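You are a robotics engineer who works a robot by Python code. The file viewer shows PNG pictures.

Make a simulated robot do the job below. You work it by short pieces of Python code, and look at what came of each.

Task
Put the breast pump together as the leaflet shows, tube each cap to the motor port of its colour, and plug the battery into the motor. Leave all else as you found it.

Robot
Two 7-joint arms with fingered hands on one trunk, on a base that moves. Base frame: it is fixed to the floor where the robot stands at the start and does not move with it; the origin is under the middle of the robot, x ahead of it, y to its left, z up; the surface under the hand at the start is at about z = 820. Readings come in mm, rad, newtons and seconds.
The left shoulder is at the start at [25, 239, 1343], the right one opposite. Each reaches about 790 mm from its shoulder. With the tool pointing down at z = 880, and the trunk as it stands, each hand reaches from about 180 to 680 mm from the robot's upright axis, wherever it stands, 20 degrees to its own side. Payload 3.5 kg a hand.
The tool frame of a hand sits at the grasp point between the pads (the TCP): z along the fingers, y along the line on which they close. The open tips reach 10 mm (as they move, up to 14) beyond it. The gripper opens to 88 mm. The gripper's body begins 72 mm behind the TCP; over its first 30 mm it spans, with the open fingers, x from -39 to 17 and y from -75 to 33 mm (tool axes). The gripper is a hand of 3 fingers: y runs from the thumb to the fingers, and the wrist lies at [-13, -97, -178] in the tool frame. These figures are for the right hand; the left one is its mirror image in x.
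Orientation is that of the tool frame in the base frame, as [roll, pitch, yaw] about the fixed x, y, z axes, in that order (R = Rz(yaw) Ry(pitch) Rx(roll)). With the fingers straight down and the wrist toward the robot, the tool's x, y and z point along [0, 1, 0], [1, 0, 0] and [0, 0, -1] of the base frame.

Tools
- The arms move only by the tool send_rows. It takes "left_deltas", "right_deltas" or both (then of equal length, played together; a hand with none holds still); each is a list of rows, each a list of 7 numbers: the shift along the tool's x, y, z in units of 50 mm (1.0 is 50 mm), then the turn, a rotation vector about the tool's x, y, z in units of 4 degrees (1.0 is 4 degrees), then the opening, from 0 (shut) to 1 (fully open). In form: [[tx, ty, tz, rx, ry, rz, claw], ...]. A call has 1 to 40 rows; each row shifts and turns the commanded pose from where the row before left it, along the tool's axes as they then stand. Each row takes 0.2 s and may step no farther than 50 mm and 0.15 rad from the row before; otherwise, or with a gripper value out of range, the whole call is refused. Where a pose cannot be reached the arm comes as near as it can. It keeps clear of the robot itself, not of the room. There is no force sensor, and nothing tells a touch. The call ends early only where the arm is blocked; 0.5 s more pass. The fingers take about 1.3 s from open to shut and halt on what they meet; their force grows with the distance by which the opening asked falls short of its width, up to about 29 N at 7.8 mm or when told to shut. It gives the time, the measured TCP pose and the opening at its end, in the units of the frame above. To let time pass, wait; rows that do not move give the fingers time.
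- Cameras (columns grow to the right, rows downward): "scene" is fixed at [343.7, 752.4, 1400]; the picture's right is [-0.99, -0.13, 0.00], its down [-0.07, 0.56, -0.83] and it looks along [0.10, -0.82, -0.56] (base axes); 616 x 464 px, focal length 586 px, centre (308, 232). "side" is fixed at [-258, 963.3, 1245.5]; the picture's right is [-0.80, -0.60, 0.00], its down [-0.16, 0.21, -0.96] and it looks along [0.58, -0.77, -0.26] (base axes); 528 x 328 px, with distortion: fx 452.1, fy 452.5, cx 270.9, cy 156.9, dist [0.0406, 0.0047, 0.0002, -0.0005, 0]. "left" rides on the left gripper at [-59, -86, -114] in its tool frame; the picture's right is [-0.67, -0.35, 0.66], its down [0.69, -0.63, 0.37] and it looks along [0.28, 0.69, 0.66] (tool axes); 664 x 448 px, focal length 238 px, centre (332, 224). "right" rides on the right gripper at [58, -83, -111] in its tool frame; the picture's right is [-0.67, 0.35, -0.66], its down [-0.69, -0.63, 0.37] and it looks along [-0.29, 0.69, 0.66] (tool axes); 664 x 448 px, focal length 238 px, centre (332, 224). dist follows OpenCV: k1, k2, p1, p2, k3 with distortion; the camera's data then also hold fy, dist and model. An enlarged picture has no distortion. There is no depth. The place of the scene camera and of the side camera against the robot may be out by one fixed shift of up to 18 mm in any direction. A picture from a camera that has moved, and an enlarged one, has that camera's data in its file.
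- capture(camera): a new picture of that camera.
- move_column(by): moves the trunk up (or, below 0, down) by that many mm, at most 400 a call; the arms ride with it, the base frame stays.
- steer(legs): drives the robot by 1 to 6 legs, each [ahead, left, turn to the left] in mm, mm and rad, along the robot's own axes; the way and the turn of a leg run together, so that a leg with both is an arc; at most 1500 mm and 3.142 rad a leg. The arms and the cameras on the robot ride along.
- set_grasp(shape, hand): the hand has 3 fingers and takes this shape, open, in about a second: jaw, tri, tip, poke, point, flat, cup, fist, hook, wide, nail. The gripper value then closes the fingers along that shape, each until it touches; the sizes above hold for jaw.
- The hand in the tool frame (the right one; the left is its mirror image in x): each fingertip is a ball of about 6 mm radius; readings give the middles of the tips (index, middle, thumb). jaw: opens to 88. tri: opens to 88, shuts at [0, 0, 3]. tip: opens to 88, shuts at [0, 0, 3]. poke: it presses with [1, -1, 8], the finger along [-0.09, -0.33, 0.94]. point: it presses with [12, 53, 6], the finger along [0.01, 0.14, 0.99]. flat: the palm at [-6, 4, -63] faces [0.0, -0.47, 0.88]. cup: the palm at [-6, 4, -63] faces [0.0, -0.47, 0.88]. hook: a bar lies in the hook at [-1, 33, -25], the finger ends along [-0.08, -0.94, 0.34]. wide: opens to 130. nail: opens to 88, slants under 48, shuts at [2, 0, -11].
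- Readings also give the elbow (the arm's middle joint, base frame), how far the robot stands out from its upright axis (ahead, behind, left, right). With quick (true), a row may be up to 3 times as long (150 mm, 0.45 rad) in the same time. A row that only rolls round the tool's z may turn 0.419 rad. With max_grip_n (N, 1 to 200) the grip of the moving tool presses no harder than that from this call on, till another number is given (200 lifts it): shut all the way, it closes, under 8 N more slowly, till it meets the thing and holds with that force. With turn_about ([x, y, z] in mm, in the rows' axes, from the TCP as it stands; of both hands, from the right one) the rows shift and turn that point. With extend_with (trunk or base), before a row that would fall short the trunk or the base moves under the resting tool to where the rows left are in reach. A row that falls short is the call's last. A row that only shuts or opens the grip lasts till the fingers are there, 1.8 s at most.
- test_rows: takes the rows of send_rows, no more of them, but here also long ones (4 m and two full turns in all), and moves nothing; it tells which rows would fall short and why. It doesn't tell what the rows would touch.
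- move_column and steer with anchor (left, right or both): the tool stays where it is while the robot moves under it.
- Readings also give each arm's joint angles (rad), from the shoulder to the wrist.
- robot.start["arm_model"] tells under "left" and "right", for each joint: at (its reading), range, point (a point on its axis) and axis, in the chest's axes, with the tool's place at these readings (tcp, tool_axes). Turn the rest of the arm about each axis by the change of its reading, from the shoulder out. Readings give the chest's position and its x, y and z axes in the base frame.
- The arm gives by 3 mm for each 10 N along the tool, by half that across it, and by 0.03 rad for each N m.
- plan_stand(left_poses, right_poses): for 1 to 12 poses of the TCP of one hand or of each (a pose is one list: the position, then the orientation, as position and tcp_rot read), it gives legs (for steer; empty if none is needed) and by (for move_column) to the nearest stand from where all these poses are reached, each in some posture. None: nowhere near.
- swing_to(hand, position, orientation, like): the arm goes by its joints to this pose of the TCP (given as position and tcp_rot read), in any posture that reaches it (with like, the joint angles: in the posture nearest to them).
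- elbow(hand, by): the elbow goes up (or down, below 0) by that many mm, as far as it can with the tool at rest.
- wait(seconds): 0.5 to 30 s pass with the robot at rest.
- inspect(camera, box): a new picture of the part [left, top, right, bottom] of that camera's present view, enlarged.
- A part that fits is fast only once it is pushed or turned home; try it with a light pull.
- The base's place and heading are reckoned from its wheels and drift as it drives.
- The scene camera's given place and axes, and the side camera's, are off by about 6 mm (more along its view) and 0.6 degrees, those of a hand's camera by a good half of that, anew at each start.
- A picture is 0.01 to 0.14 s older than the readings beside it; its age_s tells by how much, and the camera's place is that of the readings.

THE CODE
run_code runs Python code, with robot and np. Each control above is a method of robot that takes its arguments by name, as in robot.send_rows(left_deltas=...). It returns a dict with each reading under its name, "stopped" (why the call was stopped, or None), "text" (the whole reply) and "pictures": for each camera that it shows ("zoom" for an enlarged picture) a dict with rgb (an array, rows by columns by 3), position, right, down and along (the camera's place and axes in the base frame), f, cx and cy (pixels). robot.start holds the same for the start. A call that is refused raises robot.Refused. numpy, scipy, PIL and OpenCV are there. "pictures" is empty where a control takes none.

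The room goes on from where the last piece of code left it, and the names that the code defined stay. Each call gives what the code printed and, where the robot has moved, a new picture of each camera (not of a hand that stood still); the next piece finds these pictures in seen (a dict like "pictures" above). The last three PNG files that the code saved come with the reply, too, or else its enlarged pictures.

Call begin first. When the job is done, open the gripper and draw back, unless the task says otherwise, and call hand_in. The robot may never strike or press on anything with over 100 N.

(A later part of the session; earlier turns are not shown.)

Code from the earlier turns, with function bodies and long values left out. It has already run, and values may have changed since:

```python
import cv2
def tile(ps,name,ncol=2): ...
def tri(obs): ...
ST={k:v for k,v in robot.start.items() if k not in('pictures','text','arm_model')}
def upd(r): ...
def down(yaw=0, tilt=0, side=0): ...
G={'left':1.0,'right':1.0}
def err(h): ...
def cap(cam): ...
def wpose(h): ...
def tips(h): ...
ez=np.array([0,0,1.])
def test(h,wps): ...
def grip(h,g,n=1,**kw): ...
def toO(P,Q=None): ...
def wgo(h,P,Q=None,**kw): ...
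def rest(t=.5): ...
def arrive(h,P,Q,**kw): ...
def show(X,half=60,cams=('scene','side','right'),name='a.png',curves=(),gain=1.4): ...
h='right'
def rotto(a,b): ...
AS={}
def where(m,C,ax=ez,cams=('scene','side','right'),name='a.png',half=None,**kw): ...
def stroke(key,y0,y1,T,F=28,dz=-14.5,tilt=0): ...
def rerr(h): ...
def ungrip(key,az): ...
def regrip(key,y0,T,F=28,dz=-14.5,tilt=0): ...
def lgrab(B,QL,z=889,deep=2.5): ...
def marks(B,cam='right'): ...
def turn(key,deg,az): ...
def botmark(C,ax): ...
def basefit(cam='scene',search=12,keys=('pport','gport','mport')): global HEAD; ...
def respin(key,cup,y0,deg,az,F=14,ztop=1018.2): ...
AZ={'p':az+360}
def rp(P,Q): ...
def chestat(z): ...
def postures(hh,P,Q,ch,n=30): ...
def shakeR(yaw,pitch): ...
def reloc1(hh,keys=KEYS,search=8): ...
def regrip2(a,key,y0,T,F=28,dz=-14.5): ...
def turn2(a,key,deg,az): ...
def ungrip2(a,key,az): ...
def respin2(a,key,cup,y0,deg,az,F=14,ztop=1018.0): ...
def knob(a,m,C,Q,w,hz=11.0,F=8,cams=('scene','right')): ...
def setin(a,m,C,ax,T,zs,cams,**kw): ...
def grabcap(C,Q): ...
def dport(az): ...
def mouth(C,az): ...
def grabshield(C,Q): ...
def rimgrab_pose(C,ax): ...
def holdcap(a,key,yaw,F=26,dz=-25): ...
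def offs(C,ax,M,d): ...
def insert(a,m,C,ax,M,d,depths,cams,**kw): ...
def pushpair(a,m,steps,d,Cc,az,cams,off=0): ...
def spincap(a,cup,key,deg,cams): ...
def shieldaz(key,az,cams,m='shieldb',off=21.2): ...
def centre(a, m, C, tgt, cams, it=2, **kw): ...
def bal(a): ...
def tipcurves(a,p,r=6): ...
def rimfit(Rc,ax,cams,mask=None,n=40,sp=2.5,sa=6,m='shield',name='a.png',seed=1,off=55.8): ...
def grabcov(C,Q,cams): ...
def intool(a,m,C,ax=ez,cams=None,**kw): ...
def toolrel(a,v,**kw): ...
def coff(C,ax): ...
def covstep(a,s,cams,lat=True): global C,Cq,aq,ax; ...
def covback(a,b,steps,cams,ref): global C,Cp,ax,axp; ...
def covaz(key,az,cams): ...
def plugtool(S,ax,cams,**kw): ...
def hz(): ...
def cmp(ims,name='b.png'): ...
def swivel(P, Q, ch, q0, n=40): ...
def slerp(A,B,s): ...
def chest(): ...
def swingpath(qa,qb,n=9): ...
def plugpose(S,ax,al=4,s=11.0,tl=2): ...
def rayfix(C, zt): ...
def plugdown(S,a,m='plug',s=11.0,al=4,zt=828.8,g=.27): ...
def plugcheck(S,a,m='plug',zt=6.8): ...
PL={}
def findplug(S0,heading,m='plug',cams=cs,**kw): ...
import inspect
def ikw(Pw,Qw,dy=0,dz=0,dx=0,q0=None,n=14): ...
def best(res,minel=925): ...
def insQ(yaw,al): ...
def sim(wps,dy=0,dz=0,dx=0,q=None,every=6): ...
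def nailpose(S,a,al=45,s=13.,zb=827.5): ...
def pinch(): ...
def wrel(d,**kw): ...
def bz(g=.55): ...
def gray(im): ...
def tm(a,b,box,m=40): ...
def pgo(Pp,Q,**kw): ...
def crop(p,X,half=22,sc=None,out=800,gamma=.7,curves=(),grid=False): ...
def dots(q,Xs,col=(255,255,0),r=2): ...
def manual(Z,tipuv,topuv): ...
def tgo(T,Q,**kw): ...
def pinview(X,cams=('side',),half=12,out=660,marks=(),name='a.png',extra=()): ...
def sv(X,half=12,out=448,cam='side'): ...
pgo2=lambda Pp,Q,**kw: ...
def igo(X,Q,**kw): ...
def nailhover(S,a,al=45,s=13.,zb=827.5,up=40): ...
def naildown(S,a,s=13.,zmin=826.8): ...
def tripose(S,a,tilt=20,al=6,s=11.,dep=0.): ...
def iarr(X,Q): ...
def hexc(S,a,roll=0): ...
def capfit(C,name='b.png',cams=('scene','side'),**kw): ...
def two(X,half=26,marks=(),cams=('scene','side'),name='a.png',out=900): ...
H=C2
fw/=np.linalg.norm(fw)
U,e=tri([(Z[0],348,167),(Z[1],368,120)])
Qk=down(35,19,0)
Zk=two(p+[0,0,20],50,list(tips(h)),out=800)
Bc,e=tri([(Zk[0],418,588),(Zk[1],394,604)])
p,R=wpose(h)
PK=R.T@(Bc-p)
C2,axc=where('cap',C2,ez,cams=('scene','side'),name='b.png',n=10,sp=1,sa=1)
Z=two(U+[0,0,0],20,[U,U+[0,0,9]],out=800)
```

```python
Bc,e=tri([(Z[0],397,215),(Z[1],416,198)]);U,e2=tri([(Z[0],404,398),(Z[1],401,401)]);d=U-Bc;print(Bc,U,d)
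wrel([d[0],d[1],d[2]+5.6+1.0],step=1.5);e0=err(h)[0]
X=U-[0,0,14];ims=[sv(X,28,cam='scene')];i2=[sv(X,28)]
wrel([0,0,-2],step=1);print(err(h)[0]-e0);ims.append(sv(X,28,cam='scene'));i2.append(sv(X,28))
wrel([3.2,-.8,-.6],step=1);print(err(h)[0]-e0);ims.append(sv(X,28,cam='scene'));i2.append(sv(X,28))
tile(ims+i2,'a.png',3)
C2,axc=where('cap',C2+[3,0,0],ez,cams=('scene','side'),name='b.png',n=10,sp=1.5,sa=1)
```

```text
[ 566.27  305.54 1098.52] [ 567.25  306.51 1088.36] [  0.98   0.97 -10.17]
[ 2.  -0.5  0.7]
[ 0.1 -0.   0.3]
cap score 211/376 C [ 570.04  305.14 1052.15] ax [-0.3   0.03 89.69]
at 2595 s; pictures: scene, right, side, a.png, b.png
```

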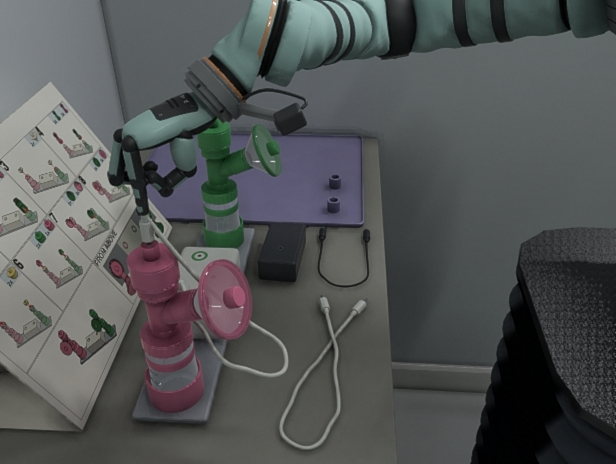

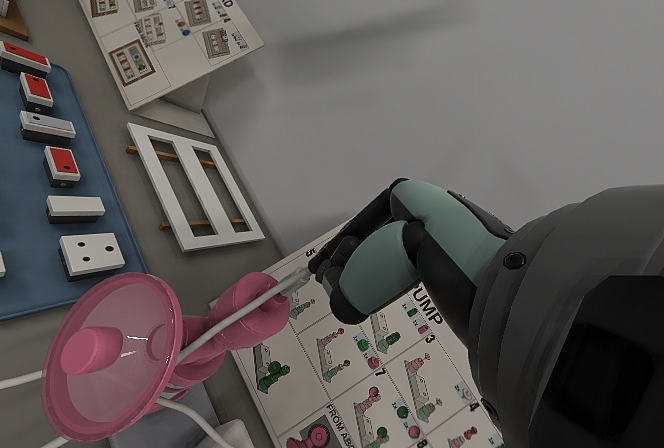

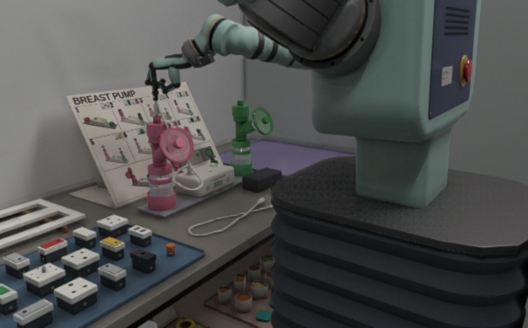

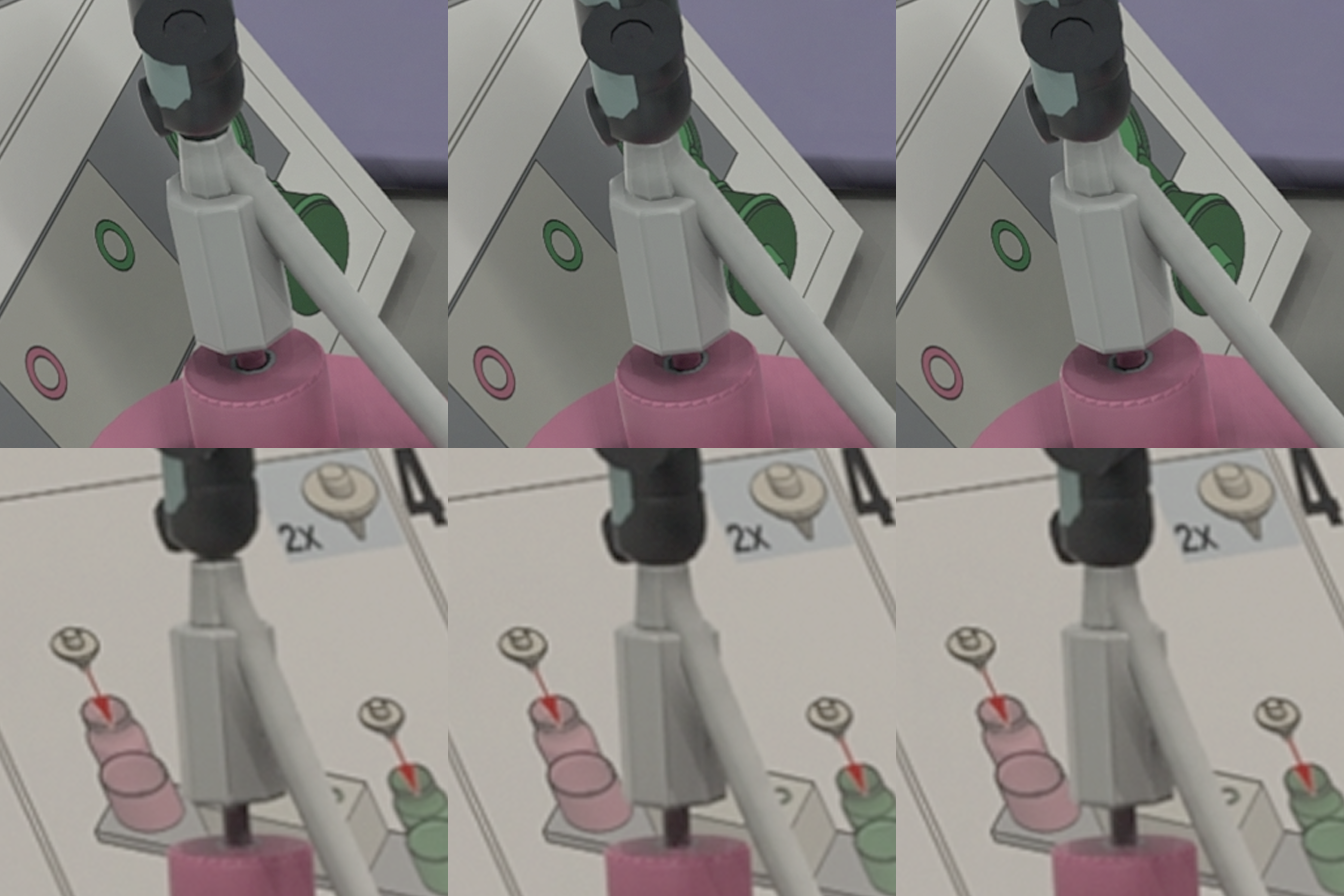

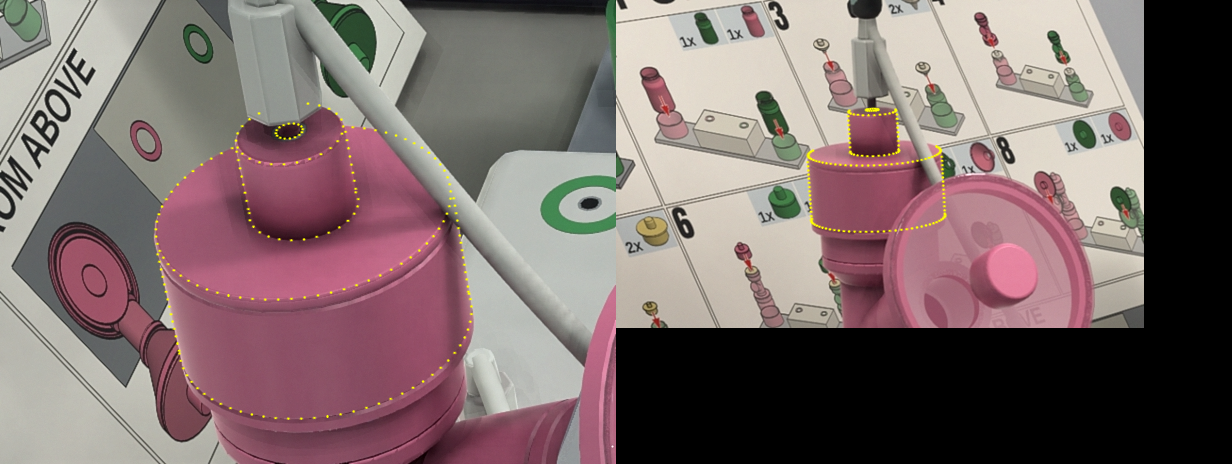

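```python
ims=[];i2=[];X=C2+[0,0,20]
for i in range(4):
    wrel([0,0,-1.5],step=1.5);print(err(h)[0]-e0,ST['right_fingertips'][0]);ims.append(sv(X,28,cam='scene'));i2.append(sv(X,28))
tile(ims+i2,'a.png',4)
```

```text
[-0.  -0.7  1. ] [1.8, -0.1, 2.0]
[-0.5 -0.7  2. ] [1.0, 3.3, 2.7]
[-0.8  0.5  3.7] [1.7, 0.9, 2.0]
[-0.4 -0.1  4.5] [2.4, -1.9, 2.5]
at 2599 s; pictures: scene, side, a.png
```

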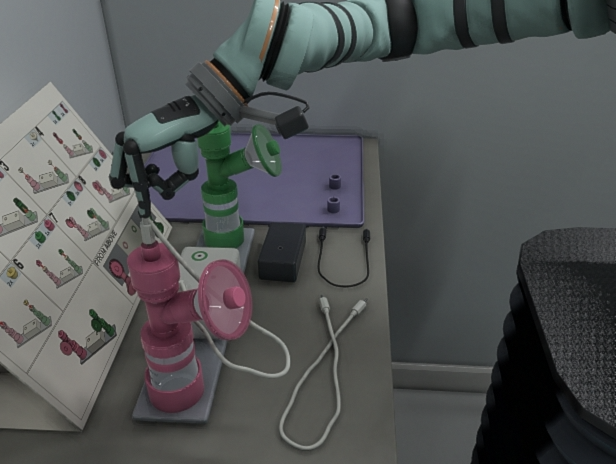

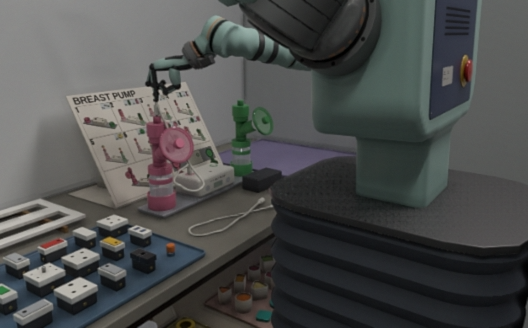

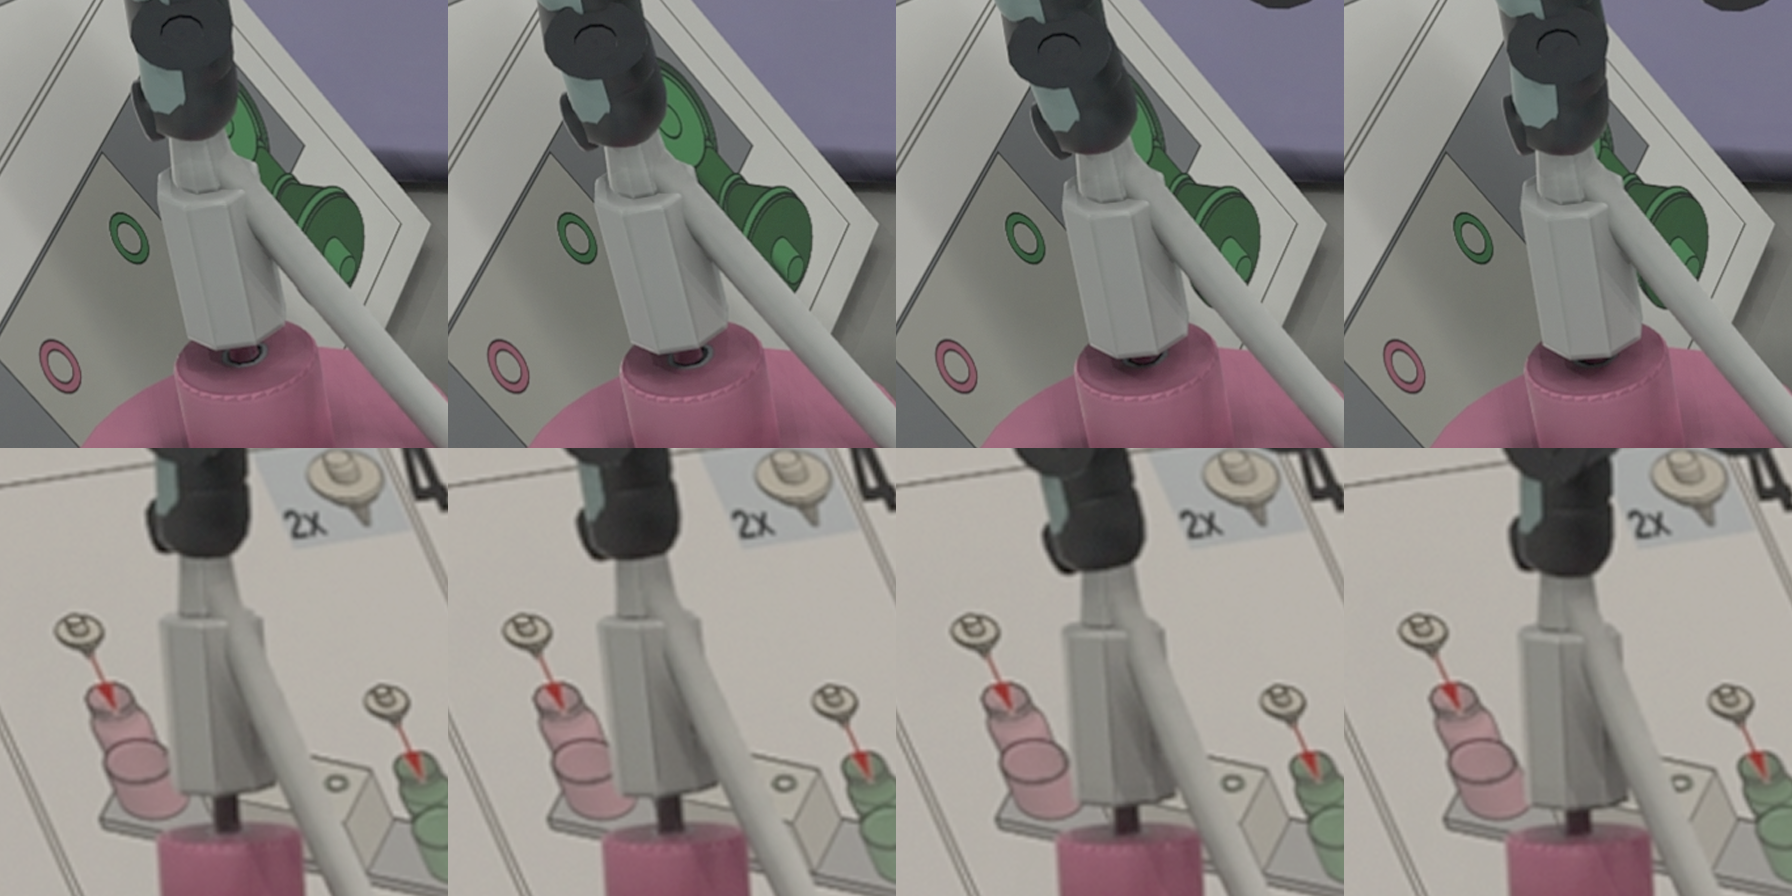

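```python
ims=[];i2=[]
for i in range(4):
    wrel([0,0,-1.5],step=1.5);d=err(h)[0]-e0;print(d,ST['right_fingertips'][0]);ims.append(sv(X,28,cam='scene'));i2.append(sv(X,28))
    if d[2]>7.5 or abs(ST['right_fingertips'][0][1])>4.5: break
tile(ims+i2,'a.png',len(ims))
```

```text
[-1.   0.2  3.5] [2.0, 1.1, 3.5]
[-0.8 -0.4  4.1] [2.0, 1.1, 3.5]
[-1.1 -2.2  3.7] [2.0, 1.1, 3.5]
[-1.2 -2.1  4.9] [2.0, 1.1, 3.5]
at 2604 s; pictures: scene, right, side, a.png
```

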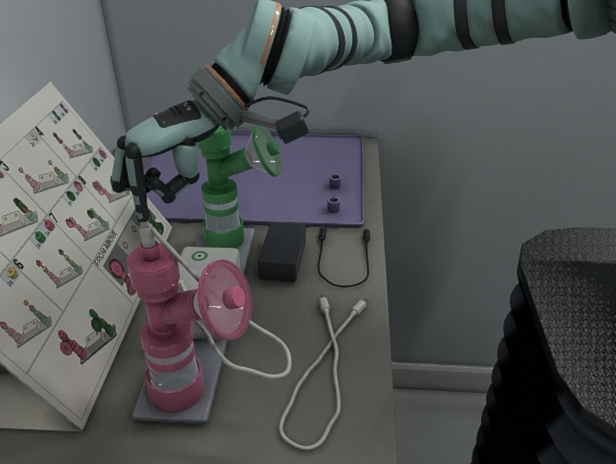

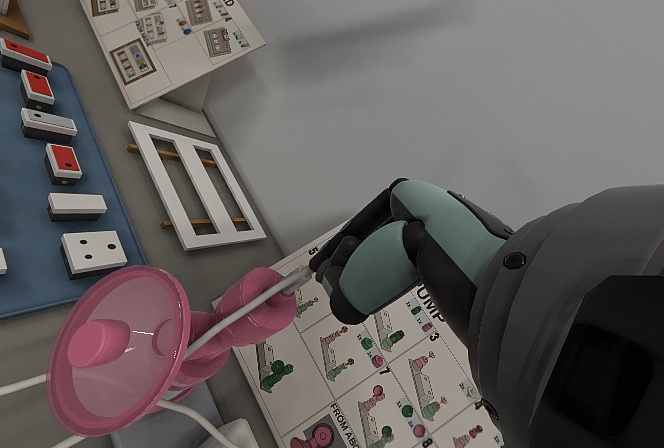

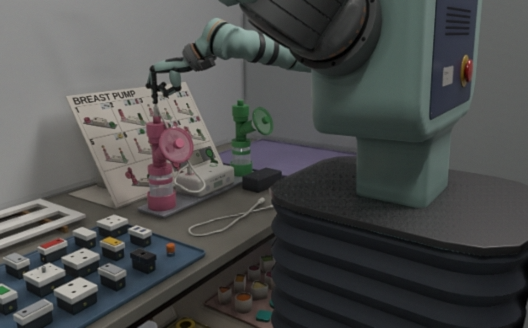

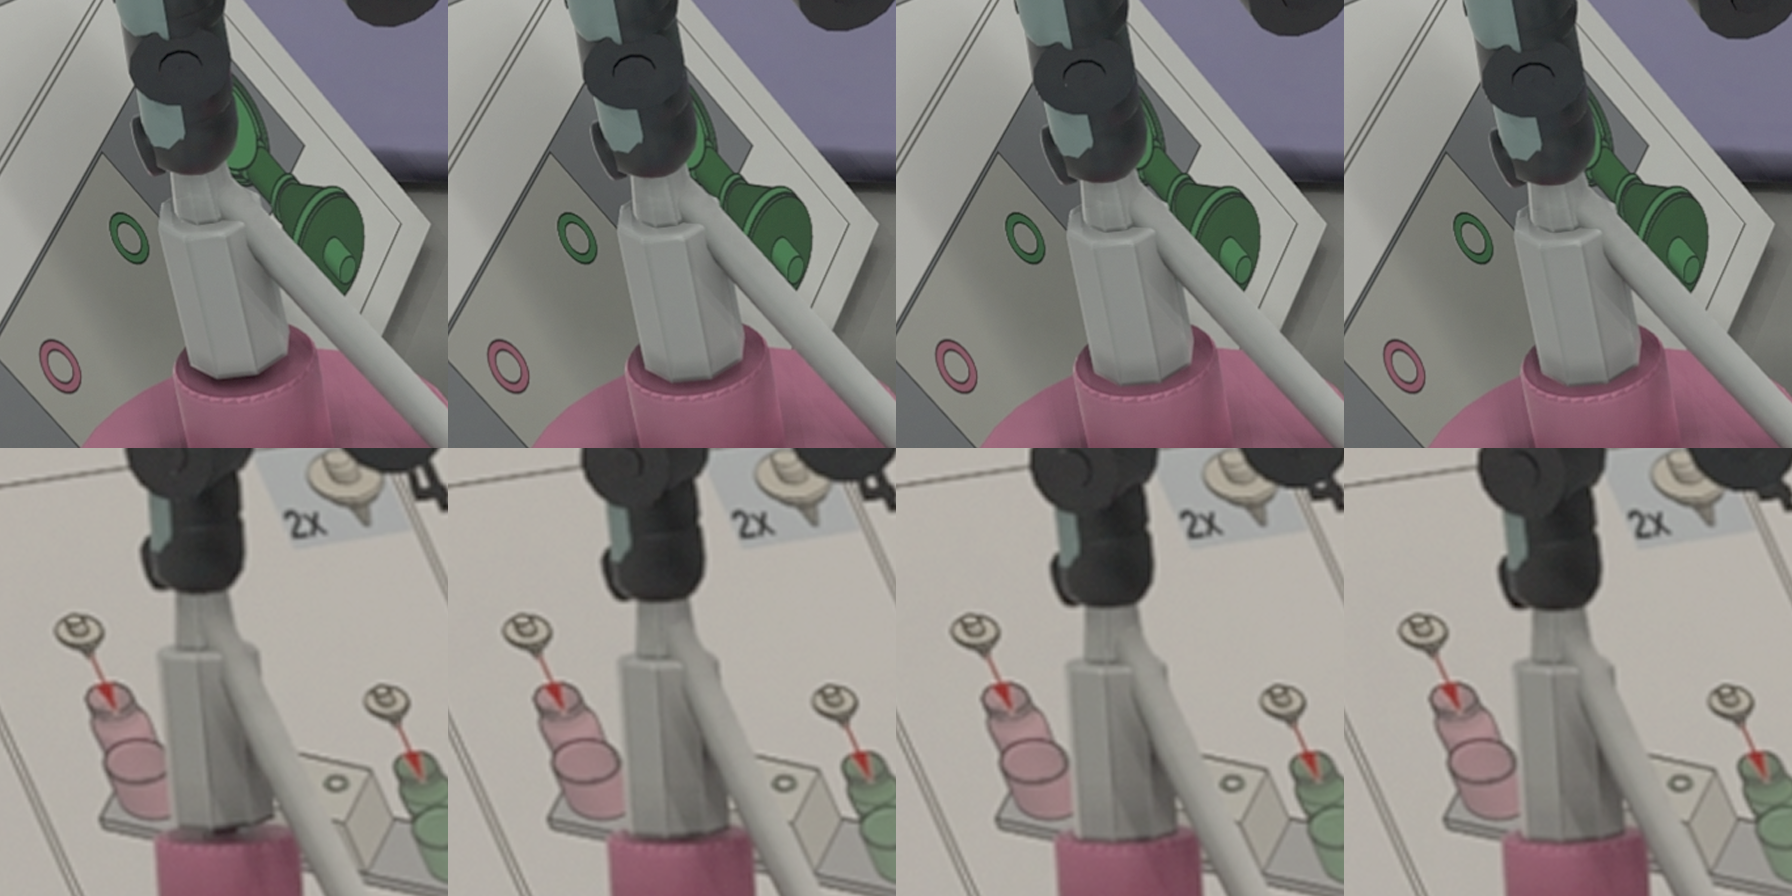

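```python
wrel([0,0,-1.3],step=1.5);print(err(h)[0]-e0,ST['right_fingertips'][0])
wrel([0,0,9],step=1.5);wrel([-10,-25,35],step=8)
C2,axc=where('cap',C2,ez,cams=('scene','side'),name='b.png',n=16,sp=2,sa=1)
Z=two(C2+[0,0,14],24,[C2,C2+29.5*axc],out=700,name='c.png')
AS['pcap']=C2;print(AZ)
az=covaz('pcap',-12,('scene','side'))
```

```text
[-1.4 -0.4  6.9] [2.0, 0.0, 2.1]
cap score 68/376 C [ 563.52  305.34 1050.29] ax [-0.23  0.06 89.76]
{'p': np.float64(3.807552883614806), 'g': np.float64(3.038712233312463)}
cov score 162/338 C [ 470.42  327.32 1001.64] ax [-64.7   12.19  21.81]
cover az -13.3 (seated: along -52)
  along -52.4 lateral [-1.05  0.25 -2.31] angle 3.2
at 2609 s; pictures: scene, right, side, b.png, c.png, a.png
```

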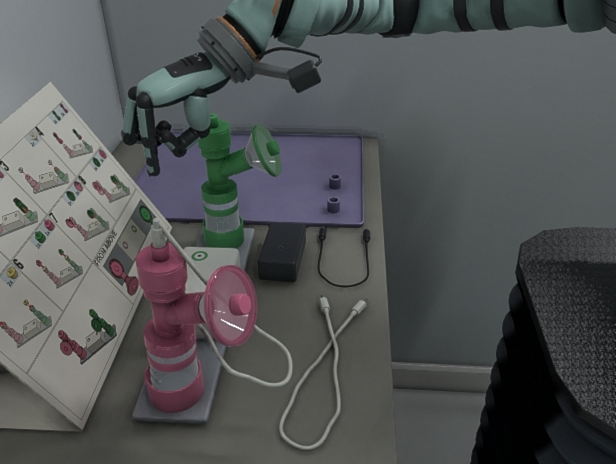

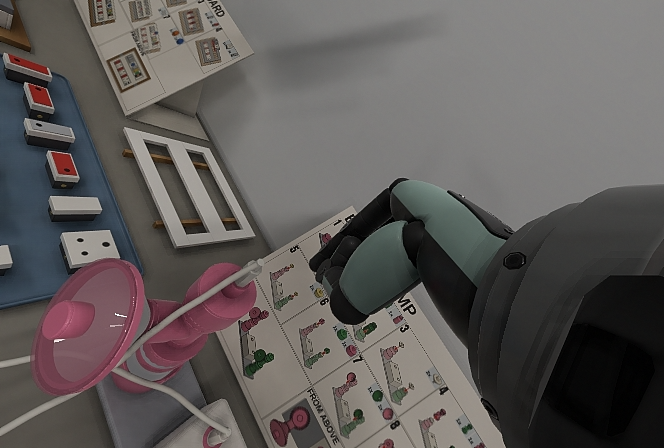

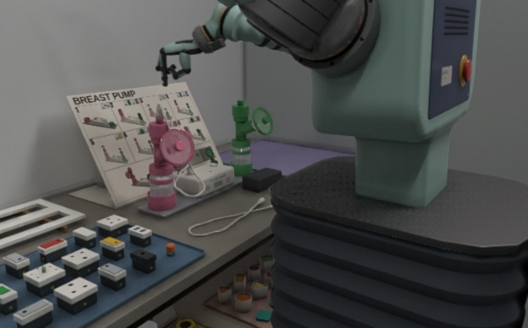

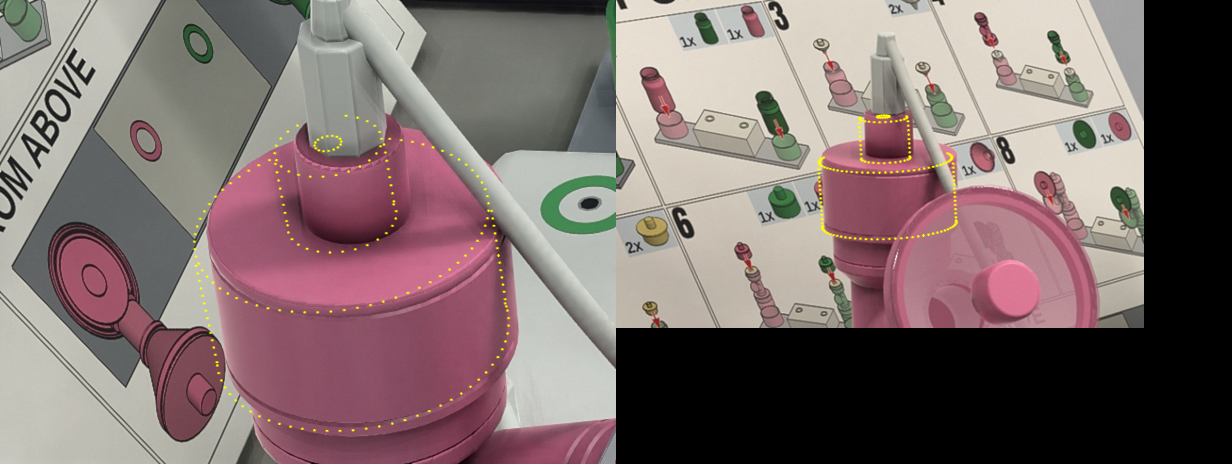

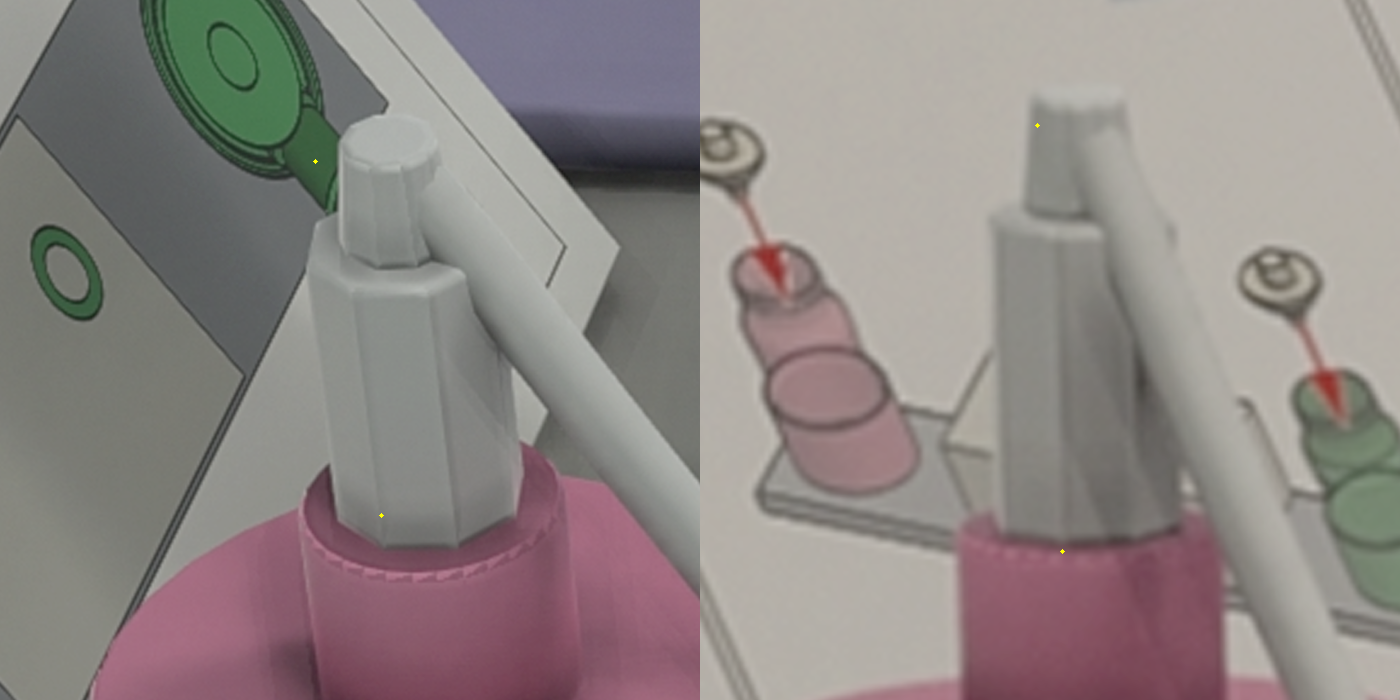

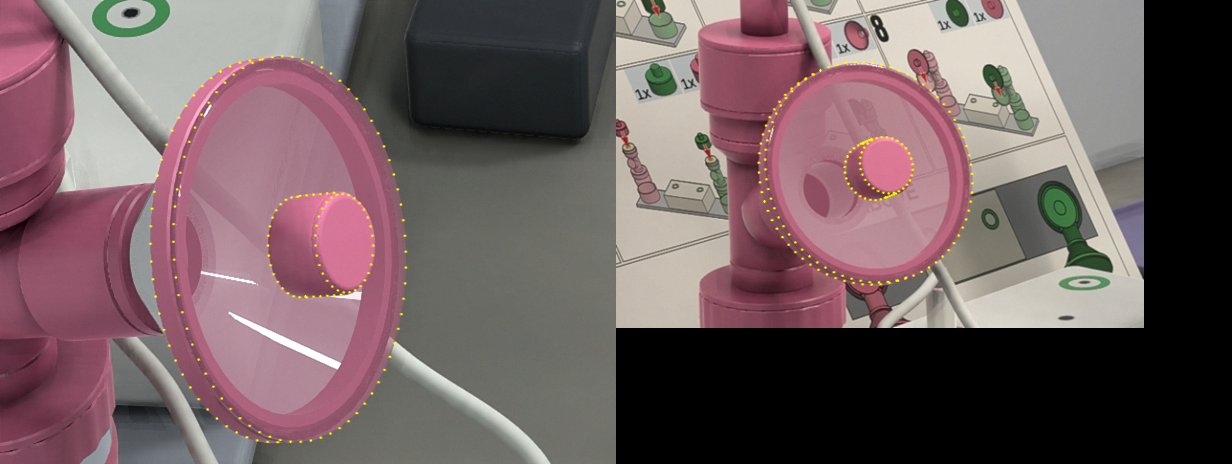

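```python
def stack(key,C0,ax0,az0,name='b.png'):
    C,ax=where('cap',C0,ax0,cams=('scene','side'),name=name,n=24,sp=2,sa=1.2,ranges=(4,2.5,1.5,1,.6))
    D=rotto(ez,ax);Cc=C-34.2*ax;d=D@dport(az0);M=Cc+D@(mouth(np.zeros(3),az0))
    K,k=where('cov',M-52*d,-d,cams=('scene','side'),n=16,sp=2,sa=2,ranges=(4,2.5,1.5,1,.6),name='c.png')
    v=D.T@(Cc-K);az=np.degrees(np.arctan2(v[1],v[0]));print('az %.1f'%az,'base',C-222*ax);offs(D.T@(K-Cc),-D.T@k,mouth(np.zeros(3),az),dport(az));AS[key]=C;return C,ax,az
SP=stack('pcap',np.array([560,305,1052.]),np.array([-.05,0,1]),-14)
upd(robot.wait(seconds=15));SP=stack('pcap',*SP)
```

```text
cap score 191/381 C [ 559.22  306.14 1053.01] ax [-3.44  0.48 86.52]
cov score 161/338 C [ 470.41  327.36 1001.65] ax [-64.73  12.23  21.75]
az -13.3 base [572.54 304.27 831.41]
  along -52.4 lateral [ 0.28 -0.07  0.61] angle 0.2
cap score 189/381 C [ 559.23  306.12 1053.  ] ax [-3.43  0.47 86.54]
cov score 167/338 C [ 470.4   327.38 1001.66] ax [-64.76  12.2   21.74]
az -13.3 base [572.51 304.29 831.41]
  along -52.4 lateral [ 0.27 -0.06  0.59] angle 0.2
at 2624 s; pictures: scene, side, b.png, c.png
```

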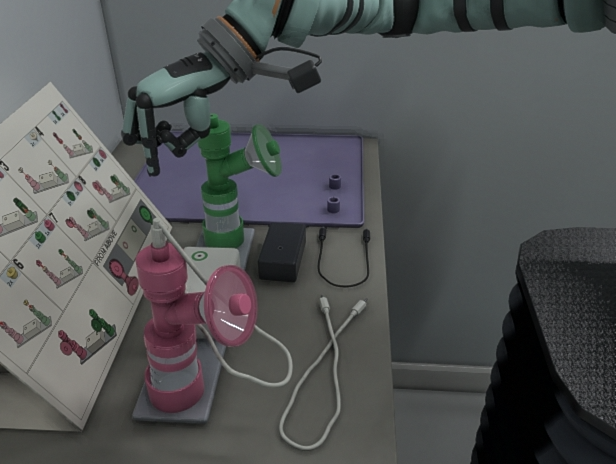

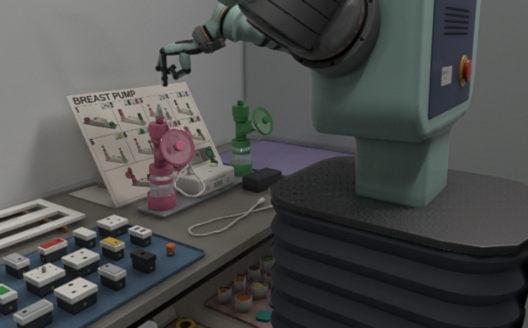

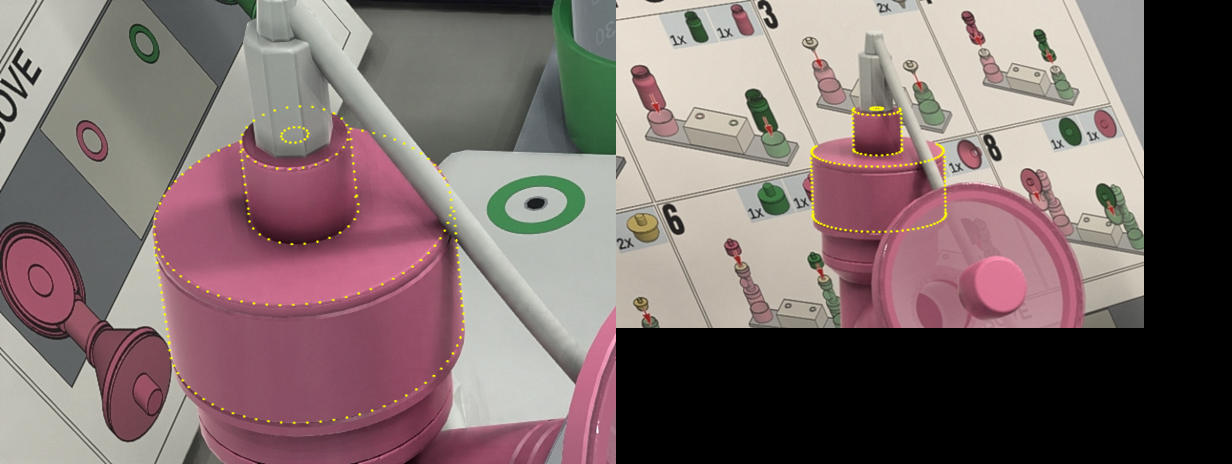

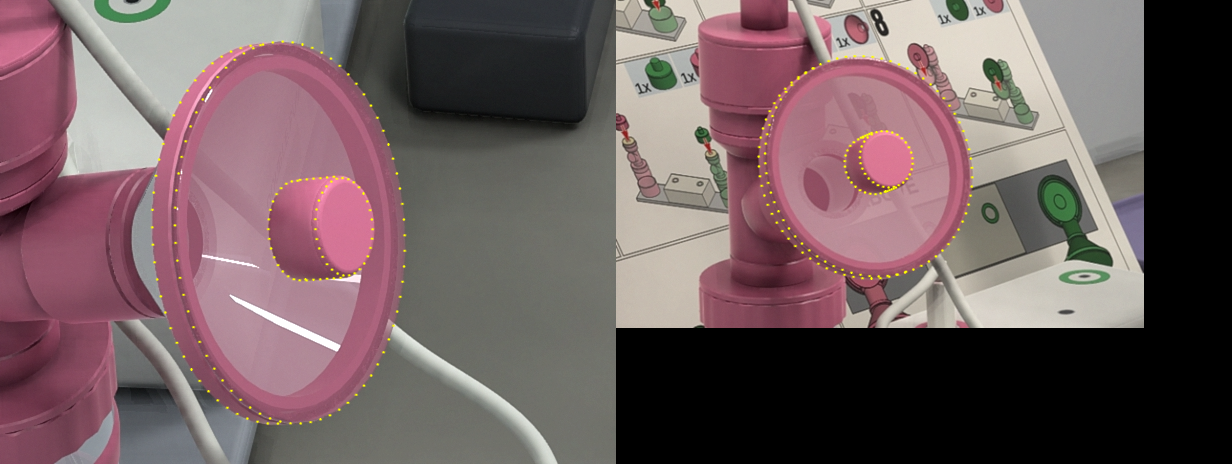

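```python
sc,sd=cap('scene'),cap('side')
print(tri([(sc,290,372),(sd,204,188)]),tri([(sc,262,384),(sd,192,195)]))
wgo(h,[470,150,1100],down(15,10,0),step=16,astep=4);wgo(h,[420,95,930],down(0,0,0),step=16,astep=4)
upd(robot.set_grasp(shape='tri',hand='right'));G[h]=1.0;grip(h,.27,3);print(ST['right_joint angles'])
PL['B']=findplug([420,113,825.3],23,sp=3,n=40,name='b.png');PL['A']=findplug([352,112,825.3],-28,cams=('scene','right'),sp=3,n=40,name='c.png')
```

```text
(array([424.88, 314.85, 905.85]), array([7.91, 7.91])) (array([457.31, 319.43, 884.87]), array([6.33, 6.33]))
right at [ 470.5  149.5 1099.3] err [-0.81  3.61  1.51] [-0.16 -0.12  0.21] w 0.0 elb [268.7, -170.8, 1225.0]
right at [422.1  93.4 927.4] err [ 0.75  2.55 -0.39] [0.18 0.24 0.09] w 0.0 elb [219.2, -187.1, 1149.6]
right width 25.3 [[7.4, 17.5, 2.7], [-5.9, 17.8, 2.9], [-0.8, -18.9, 2.6]]
[0.677, 1.112, -1.059, 2.265, 0.88, -1.573, 1.869]
plug score 133/237 C [413.92 111.14 825.41] ax [ 16.44 -73.16  -3.54]
plug score 93/157 C [356.49 111.49 825.69] ax [-26.81 -63.19   0.19]
at 2633 s; pictures: scene, right, side, b.png, c.png
```

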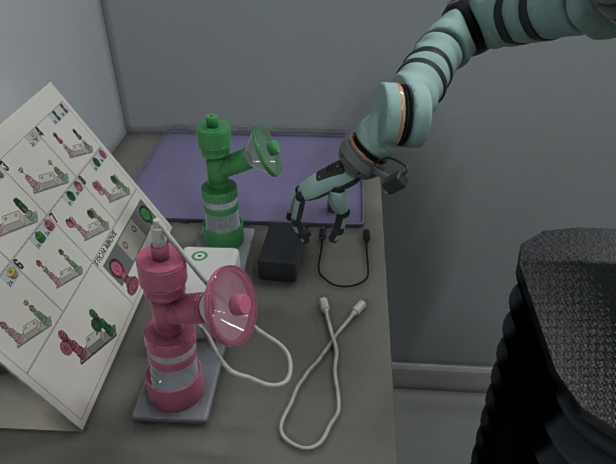

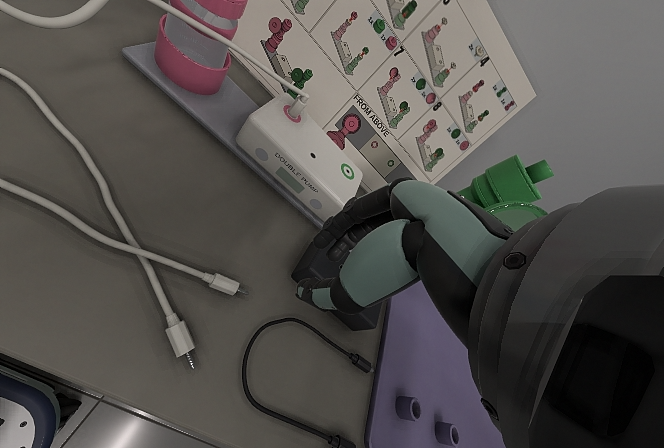

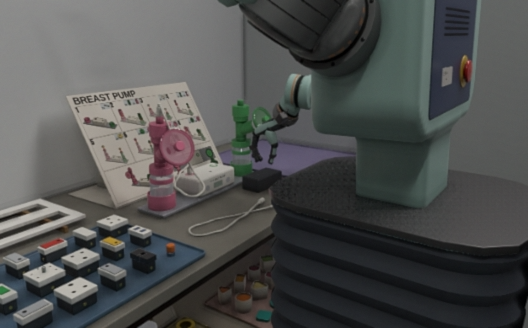

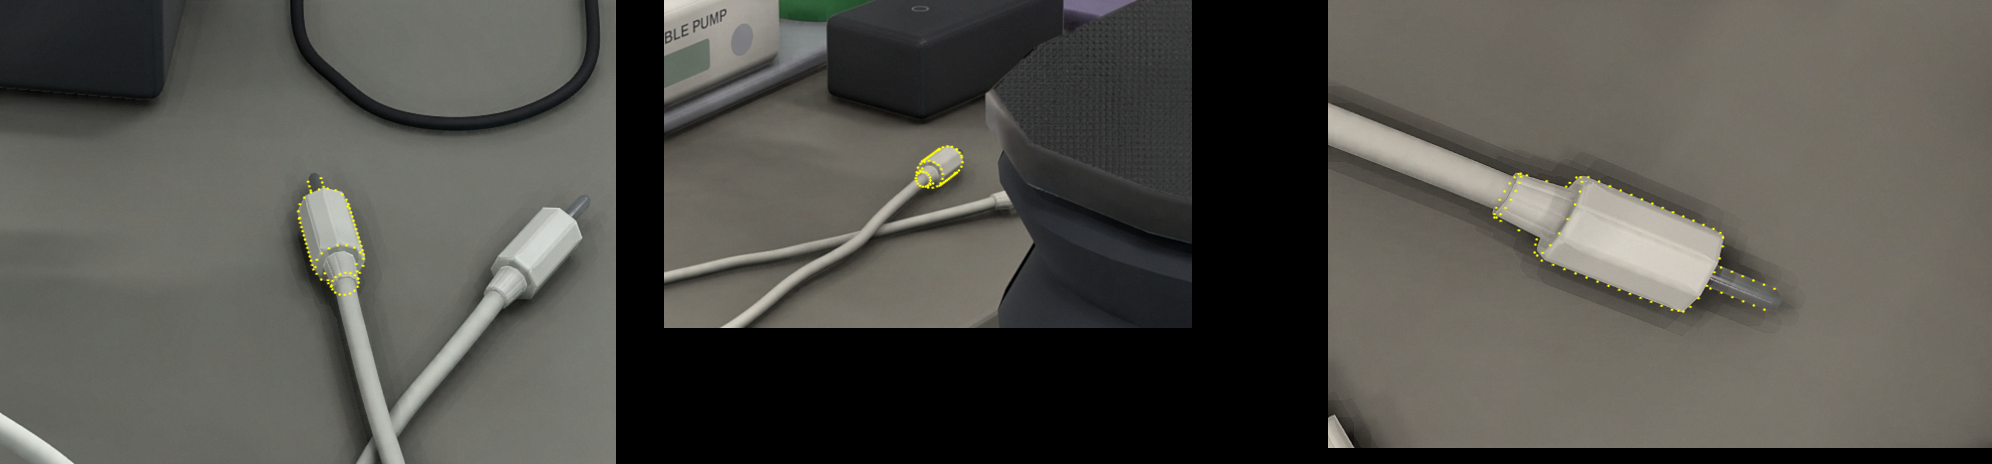

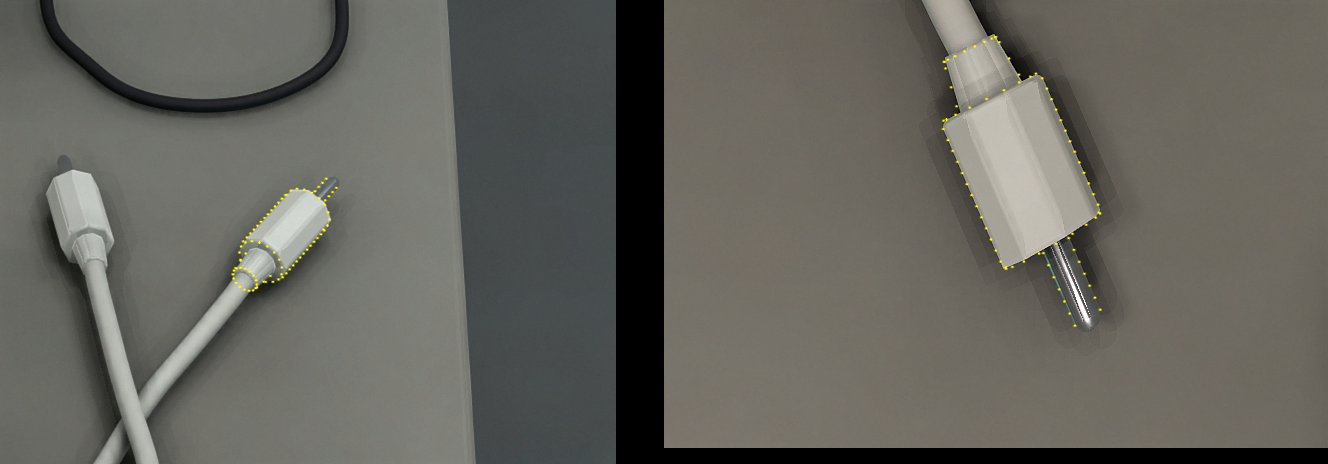

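```python
upd(robot.wait(seconds=.5))
print({k:ST[k] for k in ST})
ps=[cap(c) for c in ('scene','side','right')]
tile([cv2.resize(np.asarray(ps[0]['rgb']),None,fx=2,fy=2,interpolation=cv2.INTER_CUBIC)],'a.png',1)
tile([cv2.resize(np.asarray(ps[1]['rgb']),None,fx=2.4,fy=2.4,interpolation=cv2.INTER_CUBIC)],'b.png',1)
tile([cv2.resize(np.asarray(ps[2]['rgb']),None,fx=2,fy=2,interpolation=cv2.INTER_CUBIC)],'c.png',1)
```

```text
{'stopped': None, 'clock': 2633.1, 'left_position': [676.6, 443.6, 1429.9], 'left_tcp_rot': [2.015, -0.003, 1.66], 'left_width': 66.2, 'left_shape': 'jaw', 'left_fingertips': [[-5.3, 39.0, 2.7], [9.0, 38.7, 2.9], [-0.4, -39.5, 2.8]], 'left_joint angles': [2.126, 0.949, -1.78, 1.585, 0.583, -1.199, 2.194], 'left_elbow': [268.6, 643.1, 1444.6], 'right_position': [422.1, 93.7, 927.8], 'right_tcp_rot': [-3.139, -0.01, 1.572], 'right_width': 25.0, 'right_shape': 'tri', 'right_fingertips': [[6.8, 17.2, 3.0], [-5.9, 17.8, 2.9], [-0.8, -18.9, 2.6]], 'right_joint angles': [0.677, 1.112, -1.059, 2.265, 0.88, -1.573, 1.869], 'right_elbow': [221.8, -182.0, 1150.7], 'trunk travel left (down, up)': [-330.0, 125.0], 'robot x, y, heading': [14.5, 287.8, 0.048], 'stands out': [696.0, 255.0, 420.0, 545.0], 'chest position': [0.6, 283.9, 1253.2], 'chest axes': [[0.998, 0.0446, -0.0458], [-0.0447, 0.999, 0.0005], [0.0458, 0.0015, 0.9989]], "left joints allow a turn about the tool's z of": [1.047, -1.745], "right joints allow a turn about the tool's z of": [0.698, -0.873], 'left hand out of reach, approached as far as the arm can': 'row 1'}
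at 2633 s; pictures: scene, side, a.png, b.png, c.png
```

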